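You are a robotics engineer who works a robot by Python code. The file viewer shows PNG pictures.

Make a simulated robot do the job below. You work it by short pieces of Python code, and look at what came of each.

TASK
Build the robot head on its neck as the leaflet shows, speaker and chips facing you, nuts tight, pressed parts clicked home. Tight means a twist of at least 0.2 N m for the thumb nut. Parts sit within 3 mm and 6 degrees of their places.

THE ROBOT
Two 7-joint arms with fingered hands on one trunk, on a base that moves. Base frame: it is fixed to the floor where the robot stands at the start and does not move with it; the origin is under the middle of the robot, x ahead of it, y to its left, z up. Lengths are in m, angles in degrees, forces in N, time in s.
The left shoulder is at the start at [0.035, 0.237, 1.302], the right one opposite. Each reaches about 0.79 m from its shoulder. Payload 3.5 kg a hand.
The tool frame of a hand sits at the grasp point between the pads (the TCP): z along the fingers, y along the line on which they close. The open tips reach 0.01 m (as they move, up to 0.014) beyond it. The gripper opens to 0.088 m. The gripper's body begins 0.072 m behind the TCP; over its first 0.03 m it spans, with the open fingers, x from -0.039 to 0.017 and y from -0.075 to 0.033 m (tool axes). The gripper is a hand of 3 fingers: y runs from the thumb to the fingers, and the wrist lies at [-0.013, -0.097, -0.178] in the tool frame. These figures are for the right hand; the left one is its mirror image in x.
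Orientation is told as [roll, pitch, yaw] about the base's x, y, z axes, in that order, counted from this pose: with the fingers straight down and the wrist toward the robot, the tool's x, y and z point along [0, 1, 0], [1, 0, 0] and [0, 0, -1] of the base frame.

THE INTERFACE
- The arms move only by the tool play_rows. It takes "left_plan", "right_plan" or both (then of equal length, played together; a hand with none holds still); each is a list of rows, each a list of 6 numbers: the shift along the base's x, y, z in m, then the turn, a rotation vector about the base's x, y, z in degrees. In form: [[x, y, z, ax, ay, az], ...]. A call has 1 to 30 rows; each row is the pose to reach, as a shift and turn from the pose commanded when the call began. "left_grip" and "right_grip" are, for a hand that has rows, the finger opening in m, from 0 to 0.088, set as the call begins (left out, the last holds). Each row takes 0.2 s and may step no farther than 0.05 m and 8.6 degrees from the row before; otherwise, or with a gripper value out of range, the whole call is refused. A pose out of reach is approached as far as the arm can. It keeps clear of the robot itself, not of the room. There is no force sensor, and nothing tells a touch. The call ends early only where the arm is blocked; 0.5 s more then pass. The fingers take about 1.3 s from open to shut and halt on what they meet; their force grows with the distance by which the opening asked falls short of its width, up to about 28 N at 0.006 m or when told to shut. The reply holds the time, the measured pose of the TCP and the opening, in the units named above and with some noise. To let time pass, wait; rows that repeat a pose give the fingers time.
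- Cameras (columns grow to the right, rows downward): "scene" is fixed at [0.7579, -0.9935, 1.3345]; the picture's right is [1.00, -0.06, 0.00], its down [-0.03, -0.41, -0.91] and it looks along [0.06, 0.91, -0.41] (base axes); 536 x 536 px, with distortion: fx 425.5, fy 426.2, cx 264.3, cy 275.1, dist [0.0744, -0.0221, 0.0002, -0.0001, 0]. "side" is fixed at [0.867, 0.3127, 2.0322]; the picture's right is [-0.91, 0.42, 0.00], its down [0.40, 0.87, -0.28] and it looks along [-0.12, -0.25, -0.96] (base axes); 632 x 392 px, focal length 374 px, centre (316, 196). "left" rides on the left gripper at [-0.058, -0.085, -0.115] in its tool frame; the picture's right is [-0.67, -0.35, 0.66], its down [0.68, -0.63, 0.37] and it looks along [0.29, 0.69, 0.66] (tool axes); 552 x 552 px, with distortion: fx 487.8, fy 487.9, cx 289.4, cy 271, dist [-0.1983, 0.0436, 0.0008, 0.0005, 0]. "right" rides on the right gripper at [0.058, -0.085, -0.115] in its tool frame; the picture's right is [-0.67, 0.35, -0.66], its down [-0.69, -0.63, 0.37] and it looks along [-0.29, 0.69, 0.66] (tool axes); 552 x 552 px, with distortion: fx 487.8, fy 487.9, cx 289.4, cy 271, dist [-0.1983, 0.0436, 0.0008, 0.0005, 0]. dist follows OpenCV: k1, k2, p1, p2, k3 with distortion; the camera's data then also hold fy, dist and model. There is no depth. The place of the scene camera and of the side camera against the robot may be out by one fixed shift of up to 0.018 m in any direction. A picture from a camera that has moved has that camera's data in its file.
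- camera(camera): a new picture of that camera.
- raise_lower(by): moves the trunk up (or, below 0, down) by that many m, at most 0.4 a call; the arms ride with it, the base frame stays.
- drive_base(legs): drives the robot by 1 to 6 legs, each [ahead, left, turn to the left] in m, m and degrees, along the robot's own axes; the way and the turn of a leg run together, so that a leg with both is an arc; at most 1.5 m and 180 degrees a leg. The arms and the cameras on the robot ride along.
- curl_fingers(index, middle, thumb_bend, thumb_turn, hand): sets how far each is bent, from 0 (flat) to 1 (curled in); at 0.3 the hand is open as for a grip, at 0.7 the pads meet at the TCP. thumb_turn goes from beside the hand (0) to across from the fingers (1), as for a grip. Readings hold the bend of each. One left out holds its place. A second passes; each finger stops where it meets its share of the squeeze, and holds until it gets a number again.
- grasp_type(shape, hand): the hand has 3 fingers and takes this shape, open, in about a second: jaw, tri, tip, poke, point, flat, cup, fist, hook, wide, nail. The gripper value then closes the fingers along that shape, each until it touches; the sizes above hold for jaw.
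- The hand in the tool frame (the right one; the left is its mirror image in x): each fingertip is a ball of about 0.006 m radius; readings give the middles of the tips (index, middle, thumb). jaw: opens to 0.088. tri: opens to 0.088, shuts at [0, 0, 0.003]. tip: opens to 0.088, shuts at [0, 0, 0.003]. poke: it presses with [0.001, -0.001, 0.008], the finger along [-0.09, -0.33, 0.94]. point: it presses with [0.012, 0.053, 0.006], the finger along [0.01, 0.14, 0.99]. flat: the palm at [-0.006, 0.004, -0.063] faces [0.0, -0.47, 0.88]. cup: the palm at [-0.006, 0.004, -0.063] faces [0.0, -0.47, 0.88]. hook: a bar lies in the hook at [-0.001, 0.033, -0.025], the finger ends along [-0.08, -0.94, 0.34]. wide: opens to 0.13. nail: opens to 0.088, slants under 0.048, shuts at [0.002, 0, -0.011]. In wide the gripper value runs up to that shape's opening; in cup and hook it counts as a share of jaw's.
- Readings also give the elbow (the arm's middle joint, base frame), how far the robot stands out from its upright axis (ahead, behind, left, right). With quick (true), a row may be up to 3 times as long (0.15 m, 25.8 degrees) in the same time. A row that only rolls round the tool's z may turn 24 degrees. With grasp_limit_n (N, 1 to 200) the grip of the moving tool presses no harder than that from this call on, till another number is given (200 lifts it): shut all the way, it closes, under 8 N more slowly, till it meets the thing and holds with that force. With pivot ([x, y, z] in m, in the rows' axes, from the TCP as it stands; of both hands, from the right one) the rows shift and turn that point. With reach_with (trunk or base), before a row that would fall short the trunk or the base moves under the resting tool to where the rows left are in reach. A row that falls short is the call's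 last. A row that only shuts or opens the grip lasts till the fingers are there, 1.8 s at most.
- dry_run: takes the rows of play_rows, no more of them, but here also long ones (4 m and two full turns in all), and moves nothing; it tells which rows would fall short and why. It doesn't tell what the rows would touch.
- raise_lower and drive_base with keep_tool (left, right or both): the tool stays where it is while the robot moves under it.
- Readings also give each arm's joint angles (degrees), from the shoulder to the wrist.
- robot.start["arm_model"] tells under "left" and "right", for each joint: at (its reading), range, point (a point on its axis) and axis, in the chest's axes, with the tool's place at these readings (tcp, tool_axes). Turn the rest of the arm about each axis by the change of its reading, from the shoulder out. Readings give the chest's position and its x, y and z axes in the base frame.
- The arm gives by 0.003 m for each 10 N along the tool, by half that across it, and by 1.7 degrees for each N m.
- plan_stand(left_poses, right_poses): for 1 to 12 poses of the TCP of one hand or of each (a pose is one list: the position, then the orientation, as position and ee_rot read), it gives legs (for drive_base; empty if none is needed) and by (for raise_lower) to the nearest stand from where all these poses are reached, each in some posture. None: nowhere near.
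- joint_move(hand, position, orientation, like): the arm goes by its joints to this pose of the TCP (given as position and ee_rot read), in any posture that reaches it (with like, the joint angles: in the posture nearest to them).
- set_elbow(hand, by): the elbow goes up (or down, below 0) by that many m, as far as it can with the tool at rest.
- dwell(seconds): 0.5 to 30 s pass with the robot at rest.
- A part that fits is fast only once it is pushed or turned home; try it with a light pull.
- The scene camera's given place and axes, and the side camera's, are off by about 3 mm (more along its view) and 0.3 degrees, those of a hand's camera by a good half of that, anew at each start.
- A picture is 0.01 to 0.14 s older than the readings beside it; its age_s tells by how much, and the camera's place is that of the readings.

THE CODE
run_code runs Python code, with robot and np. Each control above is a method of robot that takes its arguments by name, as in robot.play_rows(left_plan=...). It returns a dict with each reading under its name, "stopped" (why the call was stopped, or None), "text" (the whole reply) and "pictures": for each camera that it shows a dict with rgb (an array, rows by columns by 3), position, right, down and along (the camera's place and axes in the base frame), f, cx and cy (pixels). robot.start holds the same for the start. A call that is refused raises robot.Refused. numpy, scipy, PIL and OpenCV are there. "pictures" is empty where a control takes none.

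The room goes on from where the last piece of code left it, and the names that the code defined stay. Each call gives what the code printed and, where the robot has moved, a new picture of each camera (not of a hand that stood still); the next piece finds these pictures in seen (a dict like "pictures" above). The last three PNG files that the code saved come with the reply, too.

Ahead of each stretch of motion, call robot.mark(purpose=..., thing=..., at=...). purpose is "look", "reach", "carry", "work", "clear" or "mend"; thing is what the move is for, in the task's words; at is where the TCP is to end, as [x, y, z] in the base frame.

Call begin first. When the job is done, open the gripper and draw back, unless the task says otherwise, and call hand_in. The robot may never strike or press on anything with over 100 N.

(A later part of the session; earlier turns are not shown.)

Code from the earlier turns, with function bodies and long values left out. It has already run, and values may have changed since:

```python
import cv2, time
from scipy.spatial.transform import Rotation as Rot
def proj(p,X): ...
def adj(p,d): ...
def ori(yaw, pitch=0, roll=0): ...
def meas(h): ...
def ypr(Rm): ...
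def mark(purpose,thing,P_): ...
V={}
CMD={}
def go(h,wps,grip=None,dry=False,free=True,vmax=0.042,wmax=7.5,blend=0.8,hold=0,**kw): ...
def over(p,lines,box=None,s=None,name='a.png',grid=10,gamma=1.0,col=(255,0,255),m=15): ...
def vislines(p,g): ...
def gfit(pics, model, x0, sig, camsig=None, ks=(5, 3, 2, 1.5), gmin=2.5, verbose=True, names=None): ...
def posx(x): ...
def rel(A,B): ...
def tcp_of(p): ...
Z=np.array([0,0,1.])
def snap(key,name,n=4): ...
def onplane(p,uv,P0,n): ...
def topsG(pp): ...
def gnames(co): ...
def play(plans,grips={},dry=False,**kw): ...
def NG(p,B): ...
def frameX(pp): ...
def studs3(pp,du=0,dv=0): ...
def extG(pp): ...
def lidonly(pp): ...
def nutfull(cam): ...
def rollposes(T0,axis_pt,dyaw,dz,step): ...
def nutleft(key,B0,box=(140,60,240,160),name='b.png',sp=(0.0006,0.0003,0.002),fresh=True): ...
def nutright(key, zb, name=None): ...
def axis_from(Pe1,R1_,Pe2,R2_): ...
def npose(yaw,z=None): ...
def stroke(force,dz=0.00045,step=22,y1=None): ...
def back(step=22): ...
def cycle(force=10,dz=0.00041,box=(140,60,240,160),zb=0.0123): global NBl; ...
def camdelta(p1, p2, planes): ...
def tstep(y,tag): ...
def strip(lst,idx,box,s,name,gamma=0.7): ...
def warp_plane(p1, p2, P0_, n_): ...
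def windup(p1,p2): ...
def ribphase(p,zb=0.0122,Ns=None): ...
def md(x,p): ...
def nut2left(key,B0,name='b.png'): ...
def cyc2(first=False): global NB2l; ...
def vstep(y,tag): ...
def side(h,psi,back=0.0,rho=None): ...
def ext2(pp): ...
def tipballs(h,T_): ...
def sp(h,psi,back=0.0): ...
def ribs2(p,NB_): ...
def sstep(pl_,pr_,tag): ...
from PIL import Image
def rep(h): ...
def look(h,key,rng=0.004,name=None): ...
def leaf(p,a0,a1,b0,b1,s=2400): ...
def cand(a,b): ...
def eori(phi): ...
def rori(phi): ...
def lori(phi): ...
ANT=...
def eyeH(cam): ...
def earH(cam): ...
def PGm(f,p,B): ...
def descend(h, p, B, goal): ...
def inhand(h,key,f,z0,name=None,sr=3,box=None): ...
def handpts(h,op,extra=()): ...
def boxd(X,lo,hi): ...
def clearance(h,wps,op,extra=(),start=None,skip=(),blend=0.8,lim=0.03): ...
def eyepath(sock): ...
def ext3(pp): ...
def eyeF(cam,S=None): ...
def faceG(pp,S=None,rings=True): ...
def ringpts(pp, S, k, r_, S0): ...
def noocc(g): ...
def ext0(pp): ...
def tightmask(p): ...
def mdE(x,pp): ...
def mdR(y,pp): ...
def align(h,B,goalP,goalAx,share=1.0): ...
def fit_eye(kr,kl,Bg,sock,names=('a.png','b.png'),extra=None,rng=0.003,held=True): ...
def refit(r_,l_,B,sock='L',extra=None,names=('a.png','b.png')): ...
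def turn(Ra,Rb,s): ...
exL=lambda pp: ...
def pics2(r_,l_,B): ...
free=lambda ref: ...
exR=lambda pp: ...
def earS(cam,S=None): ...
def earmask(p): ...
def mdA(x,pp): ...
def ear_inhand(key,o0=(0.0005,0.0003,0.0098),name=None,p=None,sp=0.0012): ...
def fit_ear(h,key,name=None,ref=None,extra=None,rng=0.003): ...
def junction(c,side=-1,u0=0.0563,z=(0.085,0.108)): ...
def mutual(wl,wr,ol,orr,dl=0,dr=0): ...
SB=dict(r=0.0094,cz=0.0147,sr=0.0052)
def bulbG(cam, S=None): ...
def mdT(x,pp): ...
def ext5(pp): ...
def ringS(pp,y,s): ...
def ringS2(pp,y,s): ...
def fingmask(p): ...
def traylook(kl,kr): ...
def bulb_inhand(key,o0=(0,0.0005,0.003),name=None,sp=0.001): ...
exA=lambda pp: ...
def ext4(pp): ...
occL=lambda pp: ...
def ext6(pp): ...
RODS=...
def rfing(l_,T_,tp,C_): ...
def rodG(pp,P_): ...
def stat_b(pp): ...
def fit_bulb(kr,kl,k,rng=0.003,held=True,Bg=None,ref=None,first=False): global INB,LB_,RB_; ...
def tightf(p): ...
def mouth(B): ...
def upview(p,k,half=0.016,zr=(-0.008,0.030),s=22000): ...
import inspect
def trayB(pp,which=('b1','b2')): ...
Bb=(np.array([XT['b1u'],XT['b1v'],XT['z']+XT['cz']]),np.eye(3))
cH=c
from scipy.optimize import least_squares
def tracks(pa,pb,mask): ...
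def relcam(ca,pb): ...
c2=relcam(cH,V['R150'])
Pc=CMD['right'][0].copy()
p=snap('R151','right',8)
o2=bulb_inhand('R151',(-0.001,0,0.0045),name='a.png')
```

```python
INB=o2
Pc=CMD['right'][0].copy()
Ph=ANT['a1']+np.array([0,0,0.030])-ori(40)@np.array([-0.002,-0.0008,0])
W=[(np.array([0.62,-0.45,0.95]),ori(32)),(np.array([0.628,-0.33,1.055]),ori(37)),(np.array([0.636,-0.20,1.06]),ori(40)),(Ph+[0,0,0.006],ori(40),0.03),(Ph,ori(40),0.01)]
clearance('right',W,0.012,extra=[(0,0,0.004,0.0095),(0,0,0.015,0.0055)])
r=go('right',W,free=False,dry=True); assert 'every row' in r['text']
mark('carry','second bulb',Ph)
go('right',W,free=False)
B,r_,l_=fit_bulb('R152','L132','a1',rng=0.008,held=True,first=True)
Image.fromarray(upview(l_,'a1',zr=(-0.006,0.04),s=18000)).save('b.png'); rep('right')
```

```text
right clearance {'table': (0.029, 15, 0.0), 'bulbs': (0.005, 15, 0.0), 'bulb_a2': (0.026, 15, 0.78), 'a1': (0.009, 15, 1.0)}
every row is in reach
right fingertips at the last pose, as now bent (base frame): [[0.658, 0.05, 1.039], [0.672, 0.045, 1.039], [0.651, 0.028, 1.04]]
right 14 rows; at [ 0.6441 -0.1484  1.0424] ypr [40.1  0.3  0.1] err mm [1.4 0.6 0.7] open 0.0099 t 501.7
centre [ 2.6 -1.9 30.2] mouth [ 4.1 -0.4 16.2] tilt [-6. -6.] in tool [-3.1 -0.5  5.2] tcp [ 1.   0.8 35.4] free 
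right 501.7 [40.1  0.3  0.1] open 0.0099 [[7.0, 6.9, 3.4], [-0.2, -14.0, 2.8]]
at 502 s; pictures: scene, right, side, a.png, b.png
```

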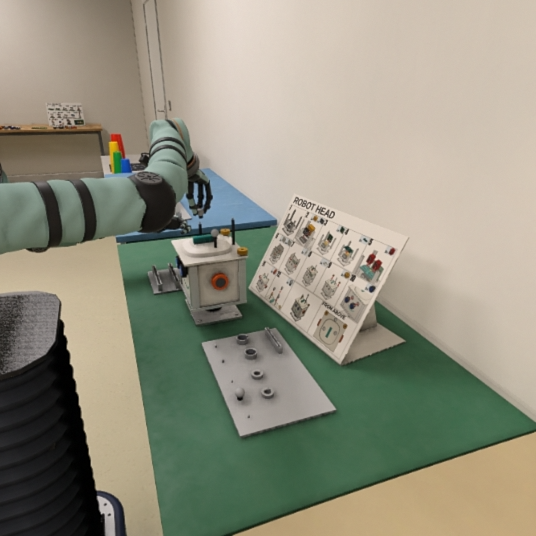

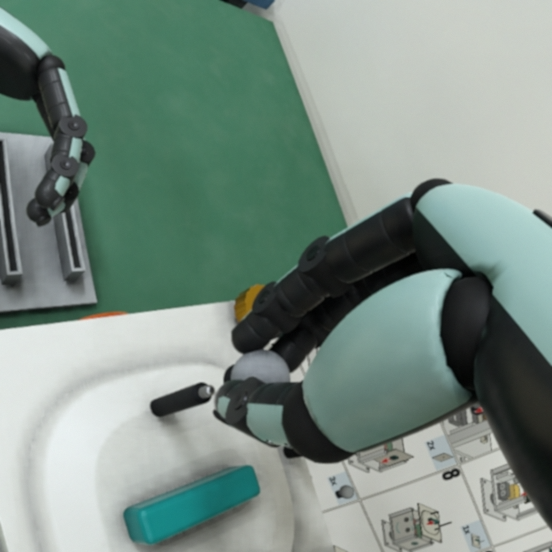

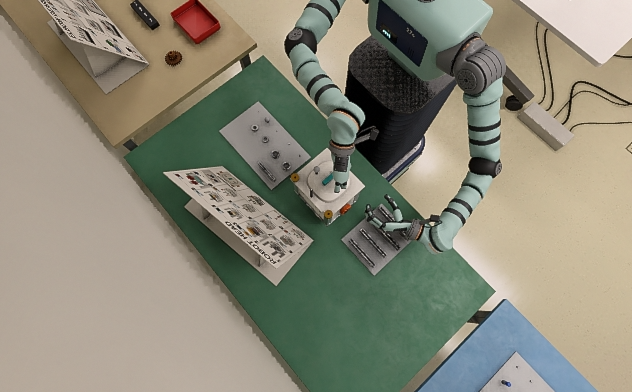

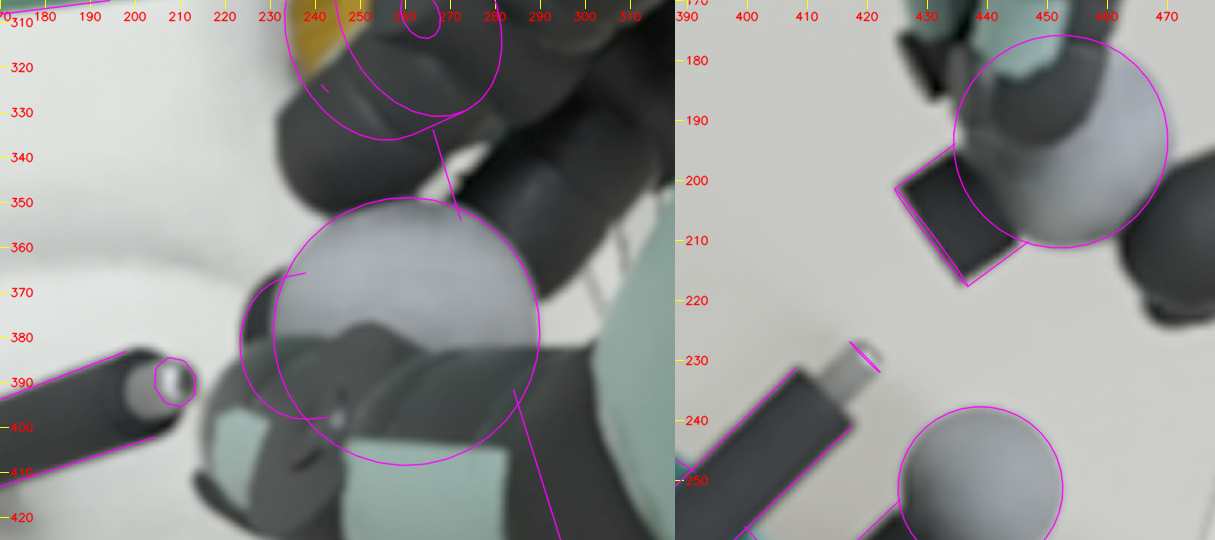

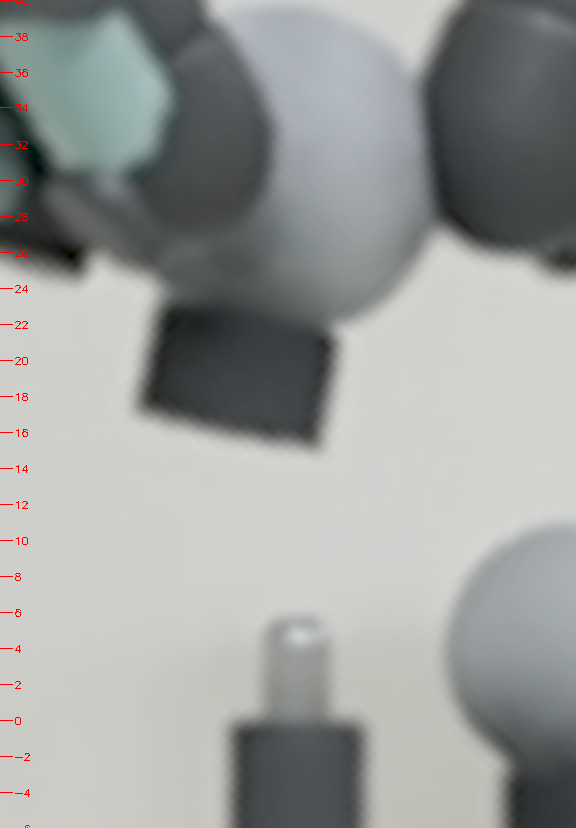

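```python
def refit(B,r_,l_,k,sr=8,name='a.png'):
    global INB
    for it in range(2):
        B0_=B
        def md(x,p): return stat_b(p)+PGm(bulbG,p,(B0_[0]+x[:3],posx(x)[1]@B0_[1]))
        x,(r_,l_)=gfit([r_,l_],md,np.zeros(6),[0.001]*3+[sr,sr,0.1],camsig=[(0.0008,0.1)]*2,ks=(4,3,2,1.5,1.5),gmin=1.2,verbose=False); B=(B0_[0]+x[:3],posx(x)[1]@B0_[1])
    o=rel(tcp_of(r_),B); mouth=B[0]-B[1][:,2]*SB['cz']
    print('centre',((B[0]-RODS[k])*1000).round(1),'mouth',((mouth-RODS[k])*1000).round(1),'tilt',np.degrees(B[1][:2,2]).round(1),'in tool',(o[0]*1000).round(1))
    g=lambda p:vislines(p,stat_b(p)+PGm(bulbG,p,B))
    q=proj(l_,(0.5*(RODS[k]+B[0]))[None])[0].round().astype(int)
    a=over(r_,g(r_),box=(190,335,300,425),s=7,name=None,gamma=0.6); b=over(l_,g(l_),box=(q[0]-35,q[1]-35,q[0]+35,q[1]+35),s=9,name=None,gamma=0.7)
    Image.fromarray(np.hstack([a,b])).save(name); INB=o
    return B,r_,l_
Bn,r2,l2=refit(B,r_,l_,'a1')
```

```text
centre [ 2.5 -1.8 30.2] mouth [ 4.1 -0.2 16.2] tilt [-6.4 -6.4] in tool [-3.  -0.4  5.2]
at 502 s; pictures: a.png
```

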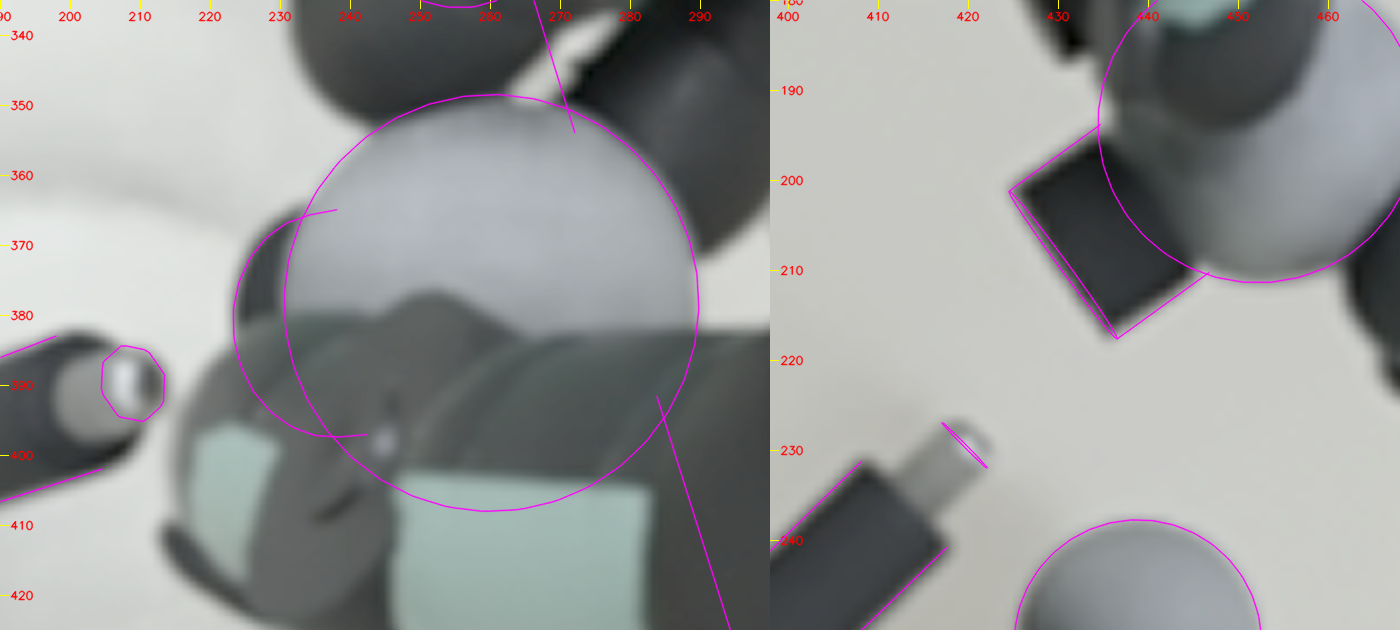

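```python
def aim(B,r_,k,zm,tilt=None,frac=1.0,bias=(0,0,0)):
    # command that stands the bulb upright with its mouth zm above the rod's shoulder
    ax=B[1][:,2] if tilt is None else np.r_[np.sin(np.radians(tilt)),0]; ax=ax.copy(); ax[2]=np.sqrt(1-ax[0]**2-ax[1]**2)
    rv=np.cross(ax,Z); rv=rv/max(np.linalg.norm(rv),1e-9)*np.arccos(ax[2])*frac; dR=Rot.from_rotvec(rv).as_matrix()
    T_=tcp_of(r_); m0=B[0]-ax*SB['cz']; m1=RODS[k]+[0,0,zm]+np.array(bias)
    P_=m1+dR@(T_[0]-m0)
    return CMD['right'][0]+P_-T_[0],dR@CMD['right'][1]
P1,R1=aim(Bn,r2,'a1',0.0082,tilt=np.array([-7.6,-6.4])); print((P1-CMD['right'][0])*1000,ypr(R1))
r=go('right',[(P1,R1,0.004),(P1-[0,0,0.012],R1,0.004)],free=False,dry=True); assert 'every row' in r['text']
mark('carry','second bulb',P1)
go('right',[(P1,R1,0.004)],free=False,wmax=4)
B,r_,l_=fit_bulb('R153','L133','a1',rng=0.004,held=True)
B,r_,l_=refit(B,r_,l_,'a1')
Image.fromarray(upview(l_,'a1',zr=(-0.006,0.036),s=18000)).save('b.png'); rep('right')
```

```text
[-1.8424  2.3836 -7.9617] [39.9981  9.9603 -0.022 ]
every row is in reach
right fingertips at the last pose, as now bent (base frame): [[0.654, 0.05, 1.017], [0.669, 0.045, 1.017], [0.649, 0.029, 1.021]]
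right 4 rows; at [ 0.6406 -0.147   1.0336] ypr [40.3 10.1  0. ] err mm [-0.2 -0.4 -0.1] open 0.0107 t 502.8
centre [-0.7 -0.1 22.3] mouth [-0.9  0.4  8.1] tilt [ 0.6 -2.1] in tool [-3.2 -0.8  4.8] tcp [-1.4  3.4 26.9] free 
centre [-0.9  0.1 22.3] mouth [-1.   0.6  8.1] tilt [ 0.4 -2.3] in tool [-3.1 -0.9  4.8]
right 502.8 [40.3 10.1  0. ] open 0.0107 [[7.0, 6.9, 3.4], [0.6, -14.6, 2.6]]
at 503 s; pictures: scene, right, side, a.png, b.png
```

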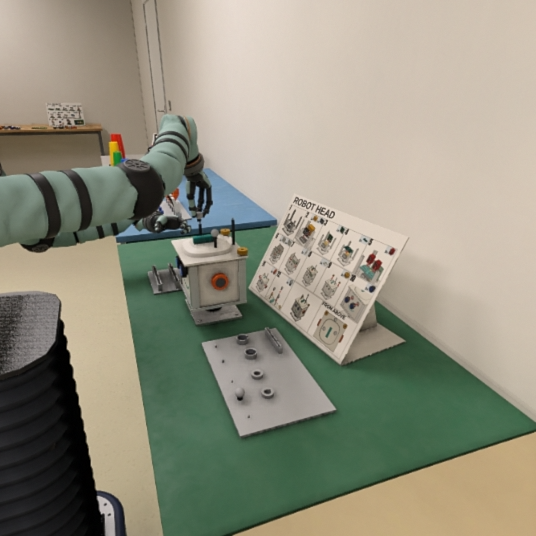

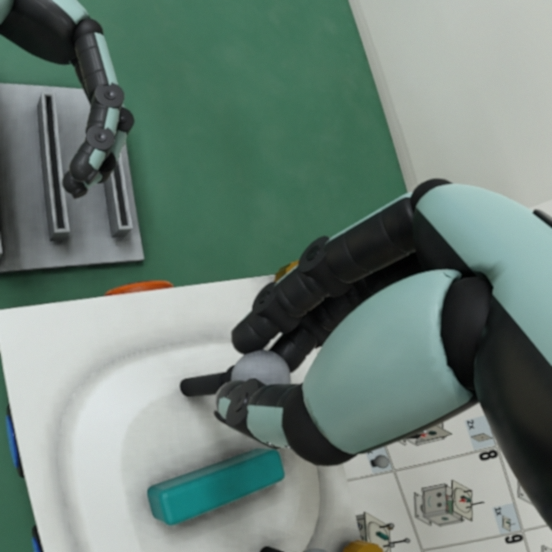

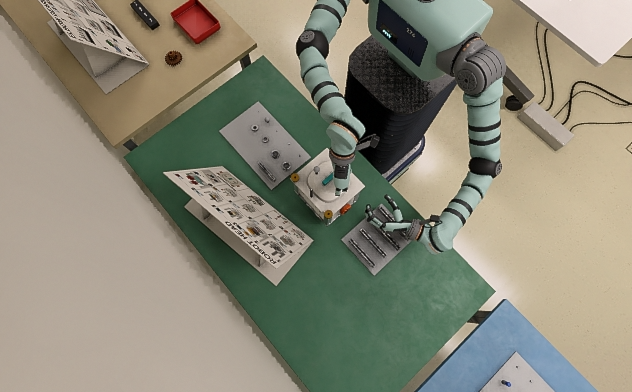

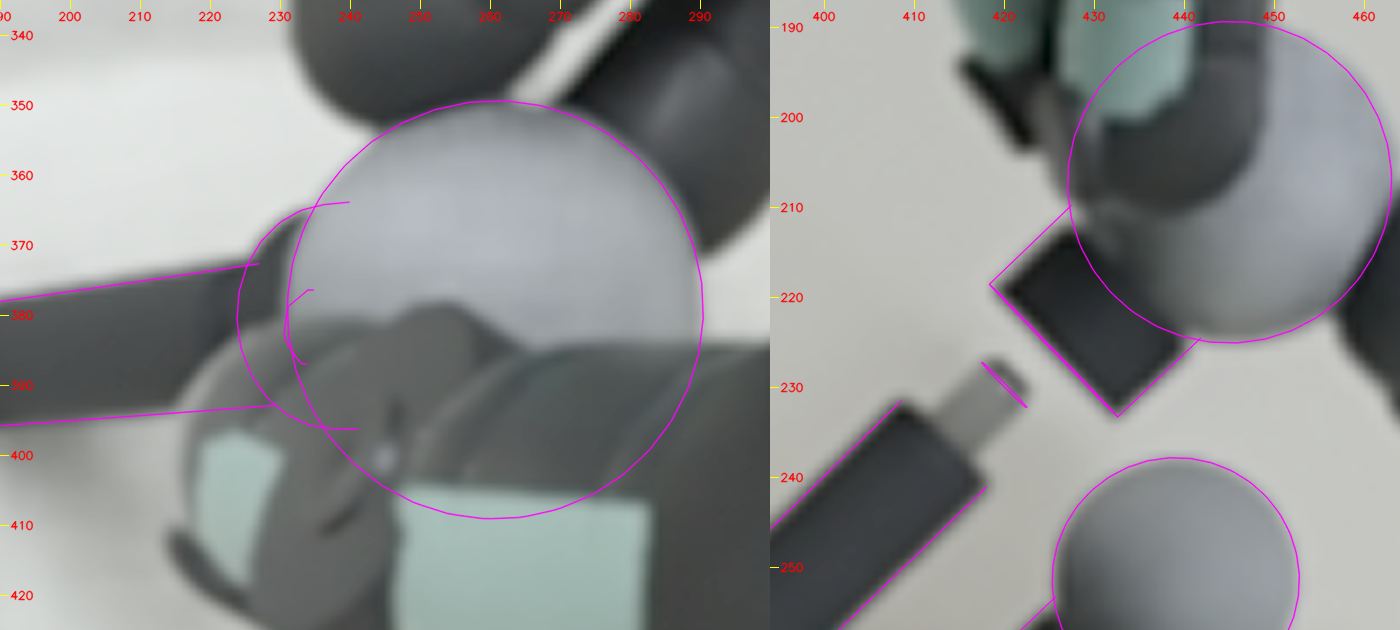

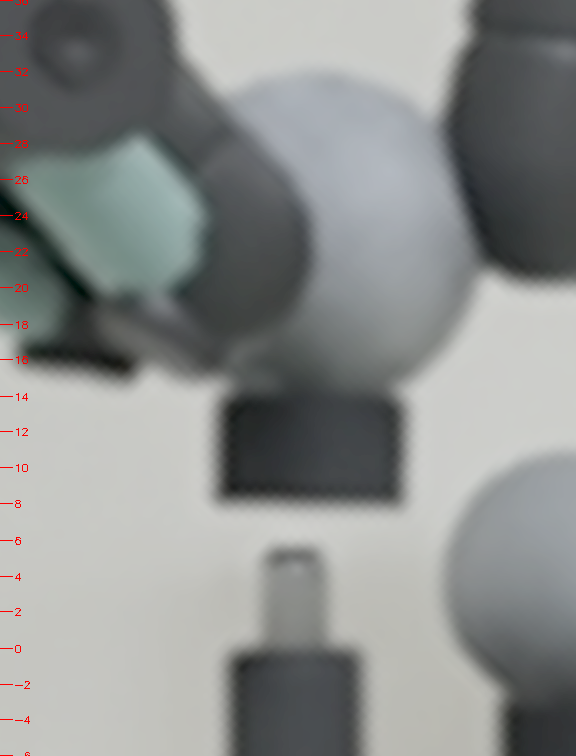

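```python
Rref=r_; Rref['cmd']=CMD['right']; RB_=r_; LB_=l_
Pc,Rc=CMD['right']
Pa=Pc+np.array([0.0010,-0.0005,-0.0012]); Pb_=Pc+np.array([0.0010,-0.0005,-0.0056])
mark('carry','second bulb',Pb_)
play({'right':[(Pa,Rc),(Pa-[0,0,0.001],Rc),(Pa-[0,0,0.0027],Rc),(Pb_,Rc)]})
B,r_,l_=fit_bulb('R154','L134','a1',rng=0.003,held=True,ref=Rref)
Image.fromarray(upview(l_,'a1',zr=(-0.006,0.036),s=18000)).save('b.png'); rep('right')
```

```text
centre [ 0.6  0.  16.3] mouth [0.4 0.3 2.1] tilt [ 0.9 -1.3] in tool [-3.1 -1.4  4.7] tcp [ 0.4  3.8 20.6] free [-0.6  3.1 21.2]
right 503.9 [40.3 10.   0. ] open 0.0113 [[7.0, 6.9, 3.4], [0.6, -14.6, 2.6]]
at 504 s; pictures: scene, right, side, a.png, b.png
```

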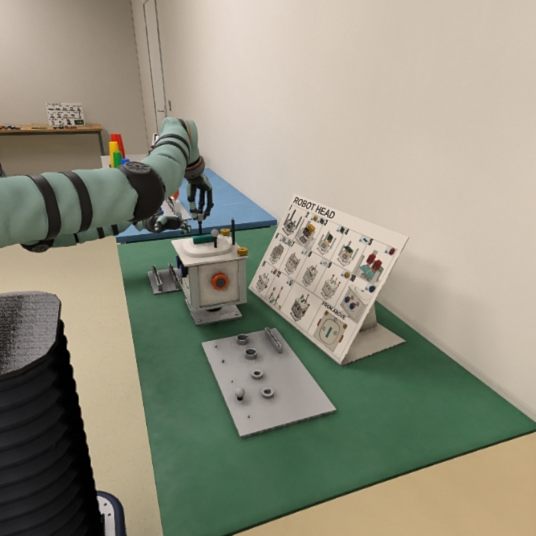

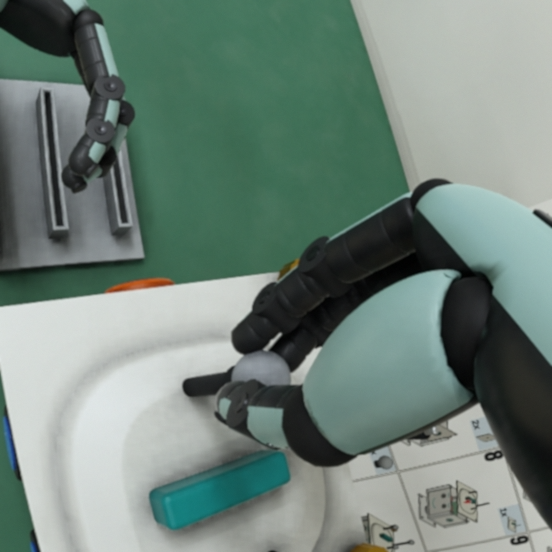

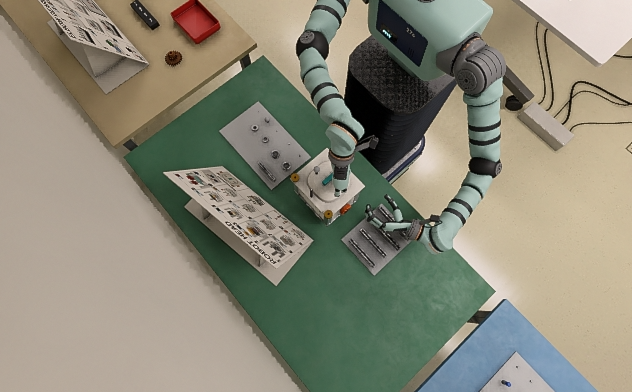

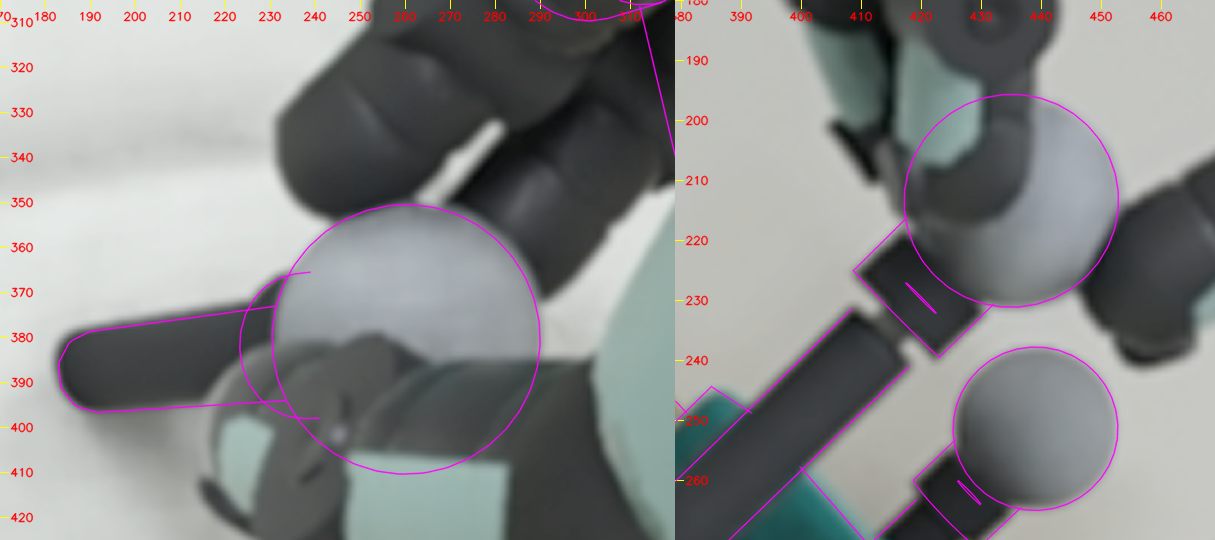

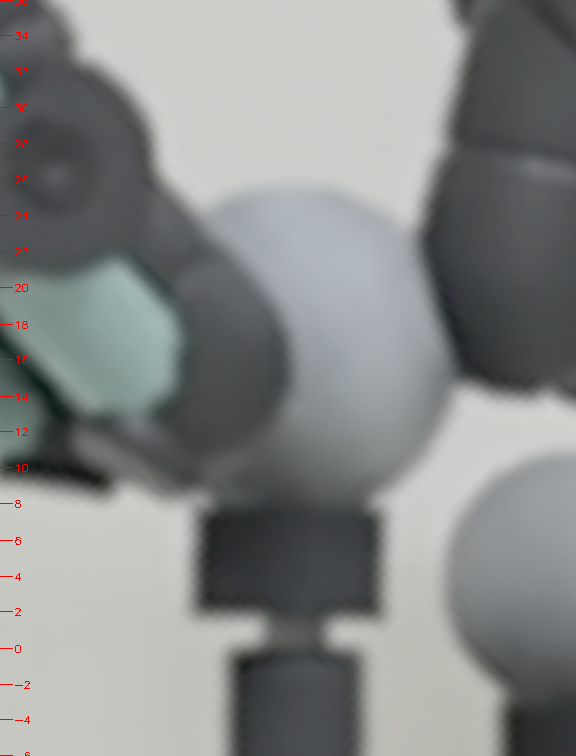

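```python
Rref=r_; Rref['cmd']=CMD['right']; Lon2=l_
Pc,Rc=CMD['right']; P2on=Pc.copy()
mark('work','second bulb',Pc-[0,0,0.006])
play({'right':[(Pc-[0,0,0.001],Rc),(Pc-[0,0,0.002],Rc),(Pc-[0,0,0.0028],Rc)]},{'right':0.0},grasp_limit_n=13)
B,r_,l_=fit_bulb('R155','L135','a1',rng=0.003,held=True,ref=Rref)
Lmid2=l_
Image.fromarray(np.hstack([upview(q,'a1',zr=(-0.006,0.030),s=18000) for q in(Lon2,l_)])).save('b.png'); rep('right'); print((meas('right')[0]-CMD['right'][0])*1000)
```

```text
centre [ 0.2  0.  14.8] mouth [-0.1  0.2  0.7] tilt [ 1.2 -0.7] in tool [-2.9 -1.7  4.4] tcp [ 0.3  3.9 18.9] free [ 0.4  3.8 17.8]
right 504.9 [40.3 10.   0. ] open 0.0105 [[7.0, 6.7, 2.9], [0.0, -13.3, 1.3]]
[ 0.8806  1.0783 -0.5275]
at 505 s; pictures: scene, side, a.png, b.png
```

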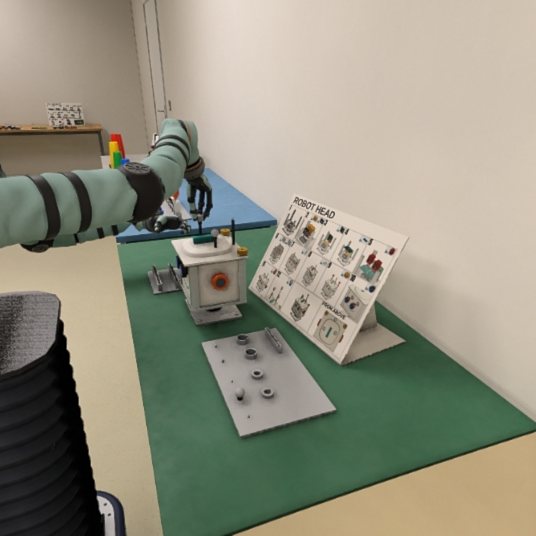

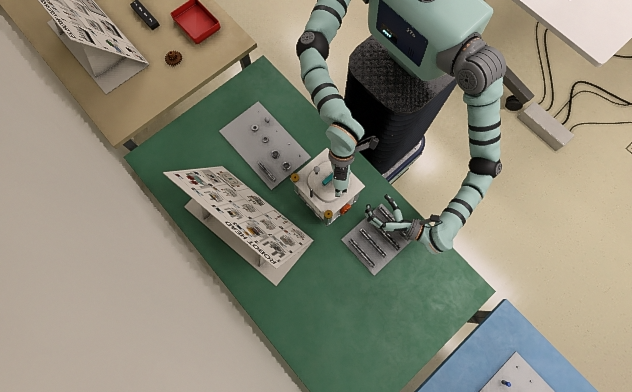

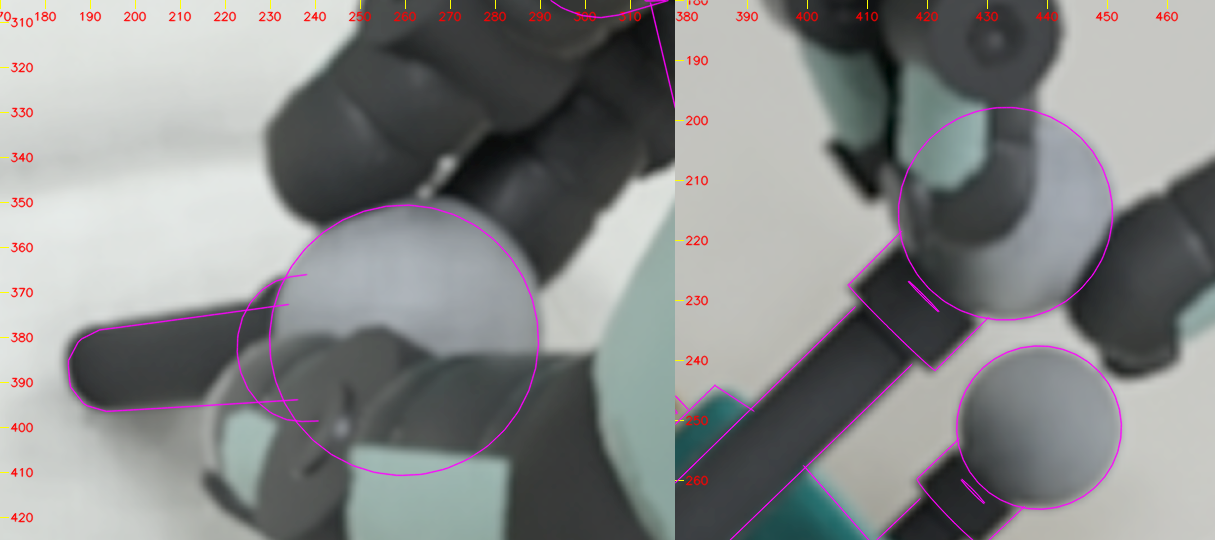

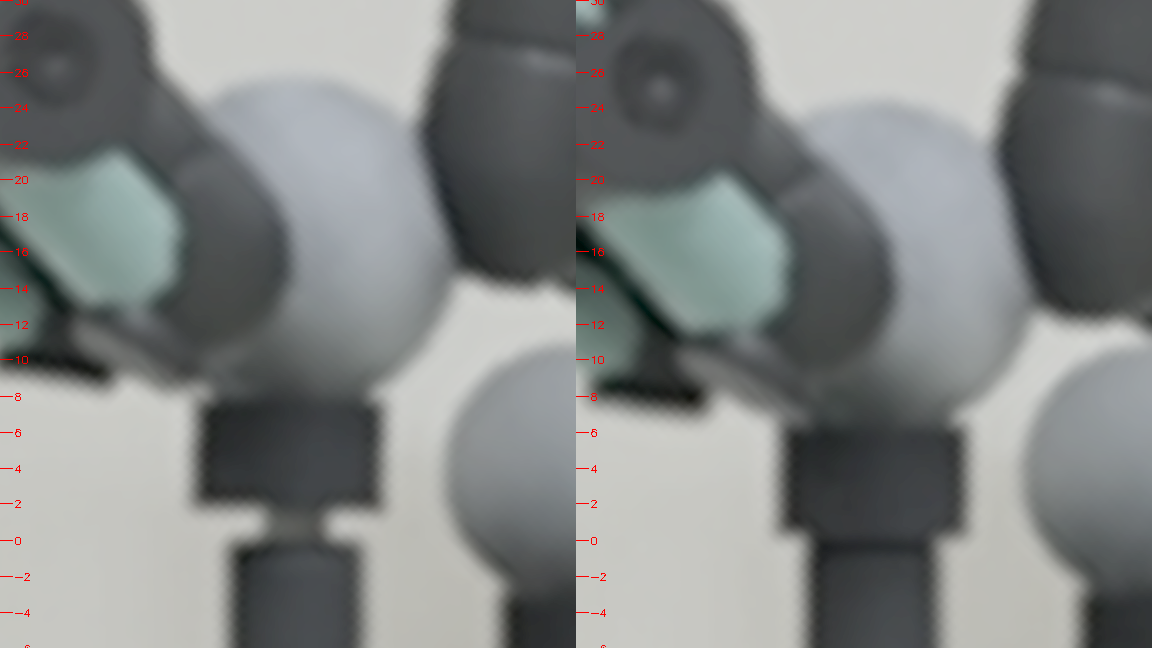

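```python
play({'right':[(Pc-[0,0,0.0043],Rc),(Pc-[0,0,0.0057],Rc),(Pc-[0,0,0.0068],Rc)]},{'right':0.0},grasp_limit_n=18)
B,r_,l_=fit_bulb('R156','L136','a1',rng=0.003,held=True,ref=Rref)
Lpr2=l_
Image.fromarray(np.hstack([upview(q,'a1',zr=(-0.006,0.030),s=18000) for q in(Lmid2,l_)])).save('b.png'); rep('right'); print((meas('right')[0]-CMD['right'][0])*1000)
```

```text
centre [ 0.3  0.8 15.1] mouth [-0.1  0.4  1. ] tilt [1.6 1.3] in tool [-3.2 -0.2  2.8] tcp [-1.2  3.7 17.8] free [ 0.4  3.8 13.8]
right 505.7 [40.4  9.9  0.1] open 0.0104 [[7.5, 4.9, 1.9], [-0.9, -12.6, 1.7]]
[-0.6569 -0.2393  4.6725]
at 506 s; pictures: scene, side, a.png, b.png
```

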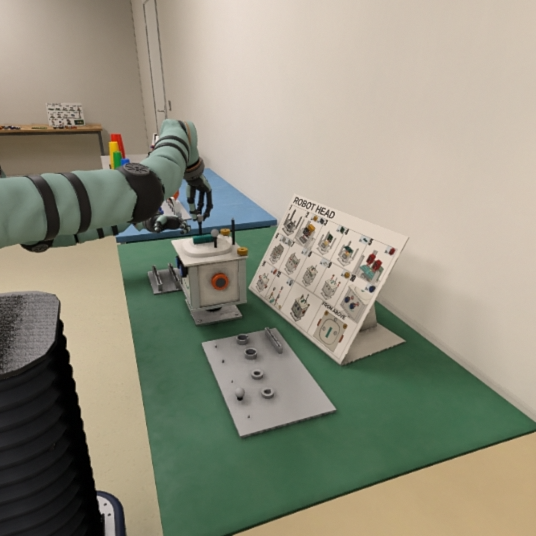

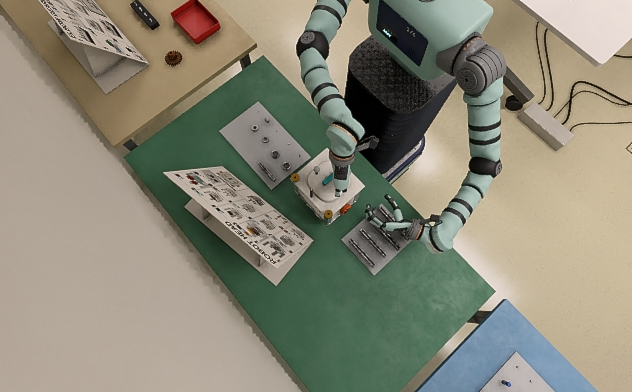

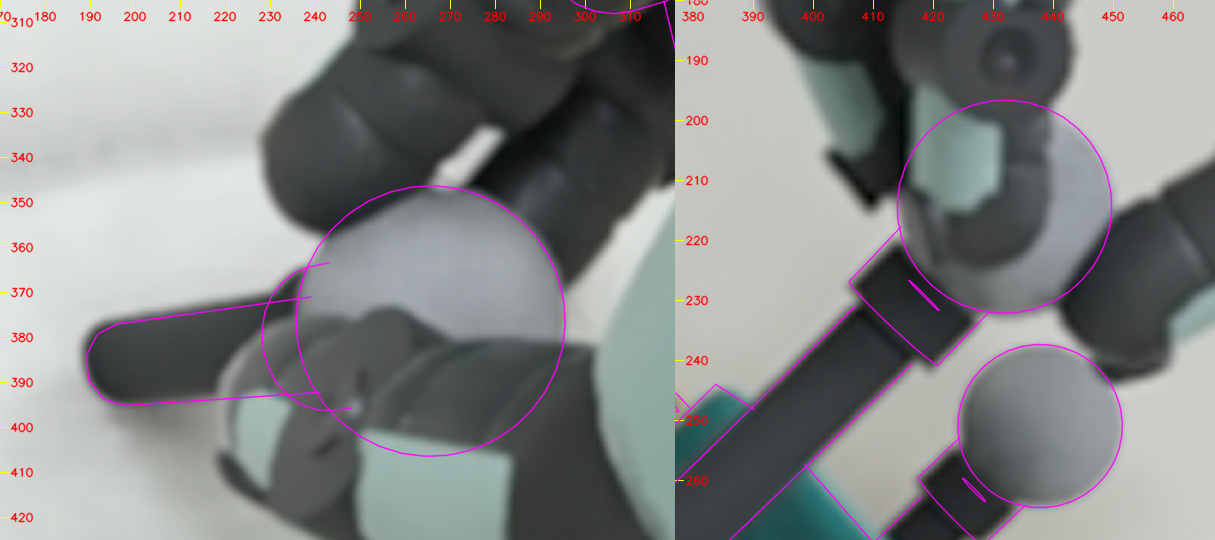

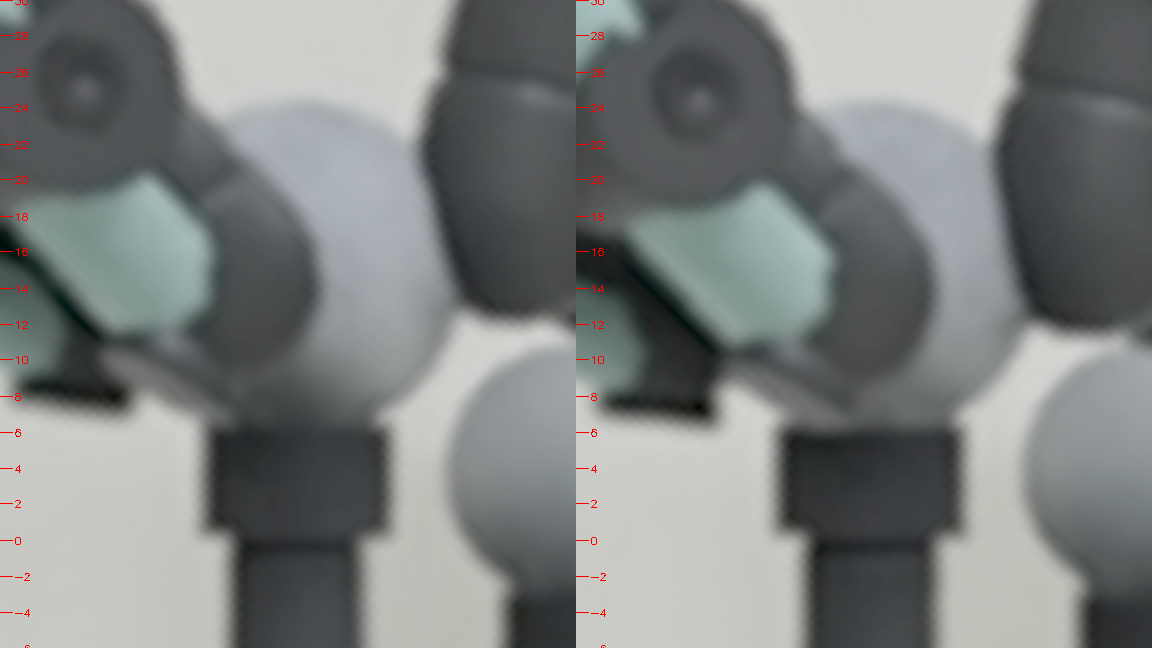

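```python
mark('work','second bulb',Pc-[0,0,0.0004])
play({'right':[(Pc-[0,0,0.004],Rc),(Pc-[0,0,0.0018],Rc),(Pc-[0,0,0.0004],Rc)]},{'right':0.0},grasp_limit_n=14)
B,r_,l_=fit_bulb('R157','L137','a1',rng=0.003,held=True,ref=Rref)
Lpu2=l_
Image.fromarray(np.hstack([upview(q,'a1',zr=(-0.006,0.030),s=18000) for q in(Lpr2,l_)])).save('b.png'); rep('right'); print((meas('right')[0]-CMD['right'][0])*1000)
```

```text
centre [ 0.1  0.1 14.9] mouth [-0.1  0.3  0.8] tilt [ 0.8 -0.9] in tool [-2.9 -0.8  4.6] tcp [-0.5  3.4 19.3] free [ 0.4  3.8 20.2]
right 506.6 [40.2 10.1 -0. ] open 0.0093 [[7.0, 5.9, 2.3], [-0.9, -12.6, 1.7]]
[-0.213  -1.2051 -2.1275]
at 507 s; pictures: scene, side, a.png, b.png
```

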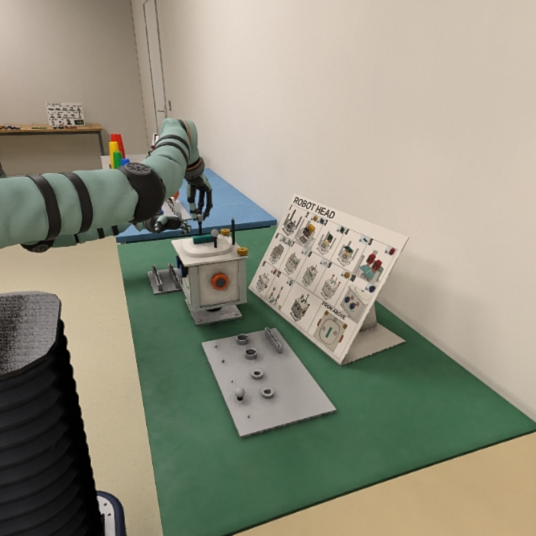

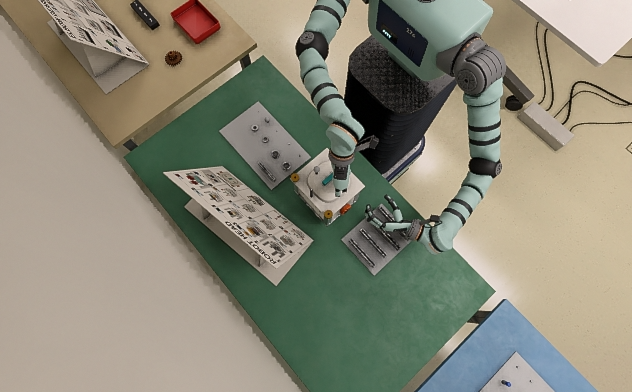

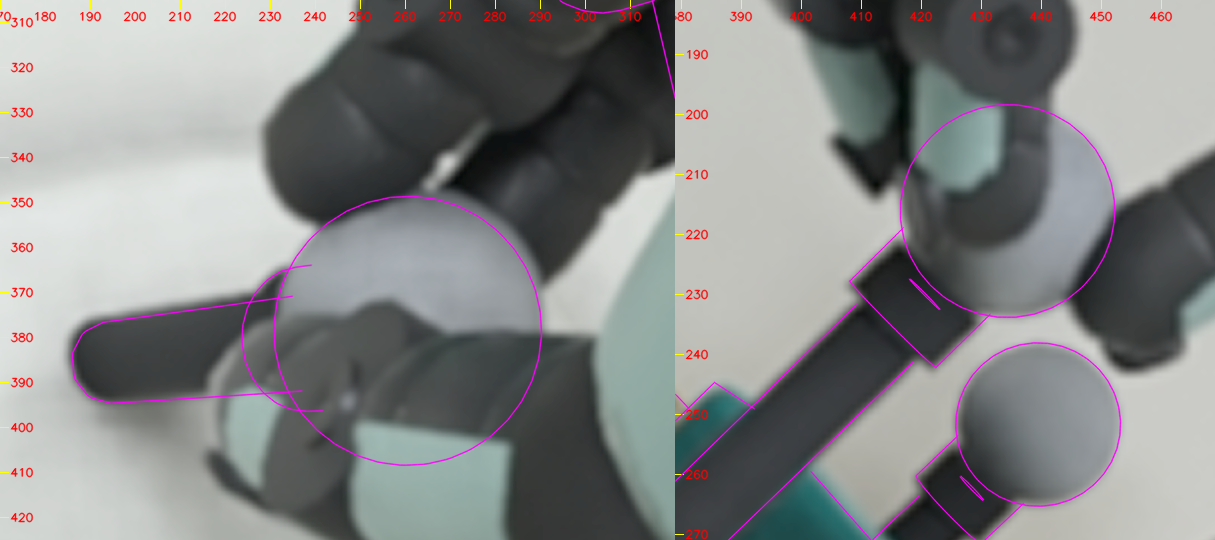

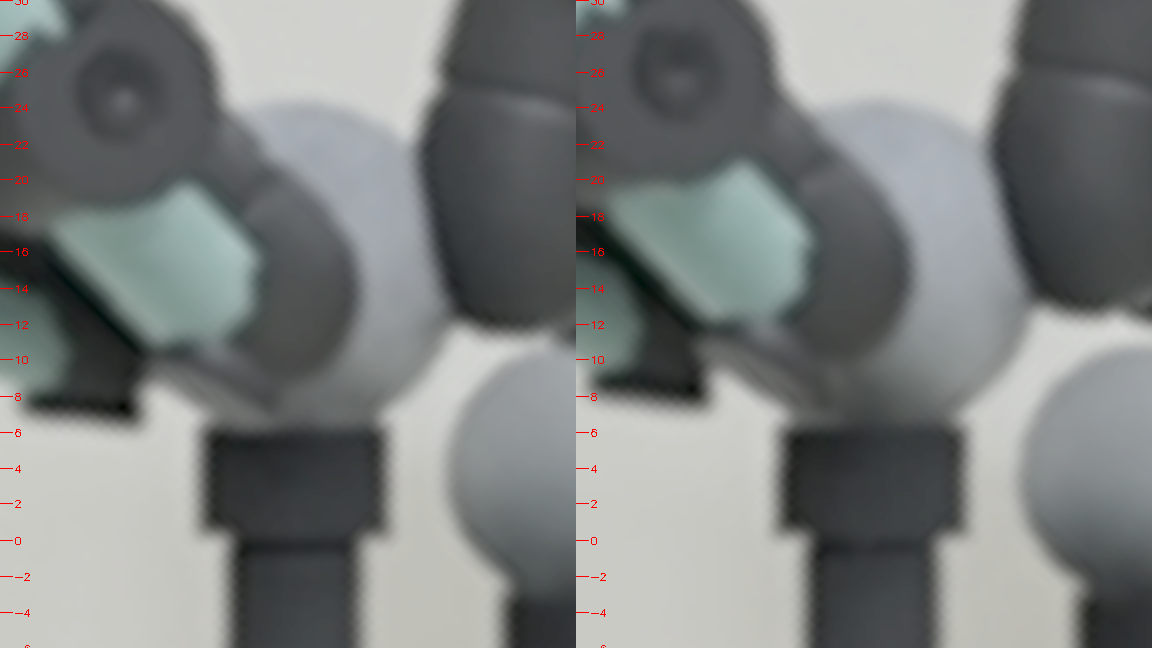

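```python
play({'right':[(Pc+[0,0,0.0005],Rc)]},{'right':0.0})
B,r_,l_=fit_bulb('R158','L138','a1',rng=0.003,held=True,ref=Rref)
Image.fromarray(np.hstack([upview(q,'a1',zr=(-0.006,0.030),s=18000) for q in(Lpu2,l_)])).save('b.png'); rep('right'); print((meas('right')[0]-CMD['right'][0])*1000)
```

```text
centre [ 0.3  0.8 15.1] mouth [-0.1  0.3  0.9] tilt [1.6 1.9] in tool [-2.6 -0.1  4.3] tcp [-0.7  3.4 19.3] free [ 0.4  3.8 21.1]
right 506.9 [40.2 10.1 -0. ] open 0.0092 [[7.0, 5.9, 2.3], [-0.9, -12.6, 1.7]]
[-0.2804 -1.0808 -2.9275]
at 507 s; pictures: scene, side, a.png, b.png
```

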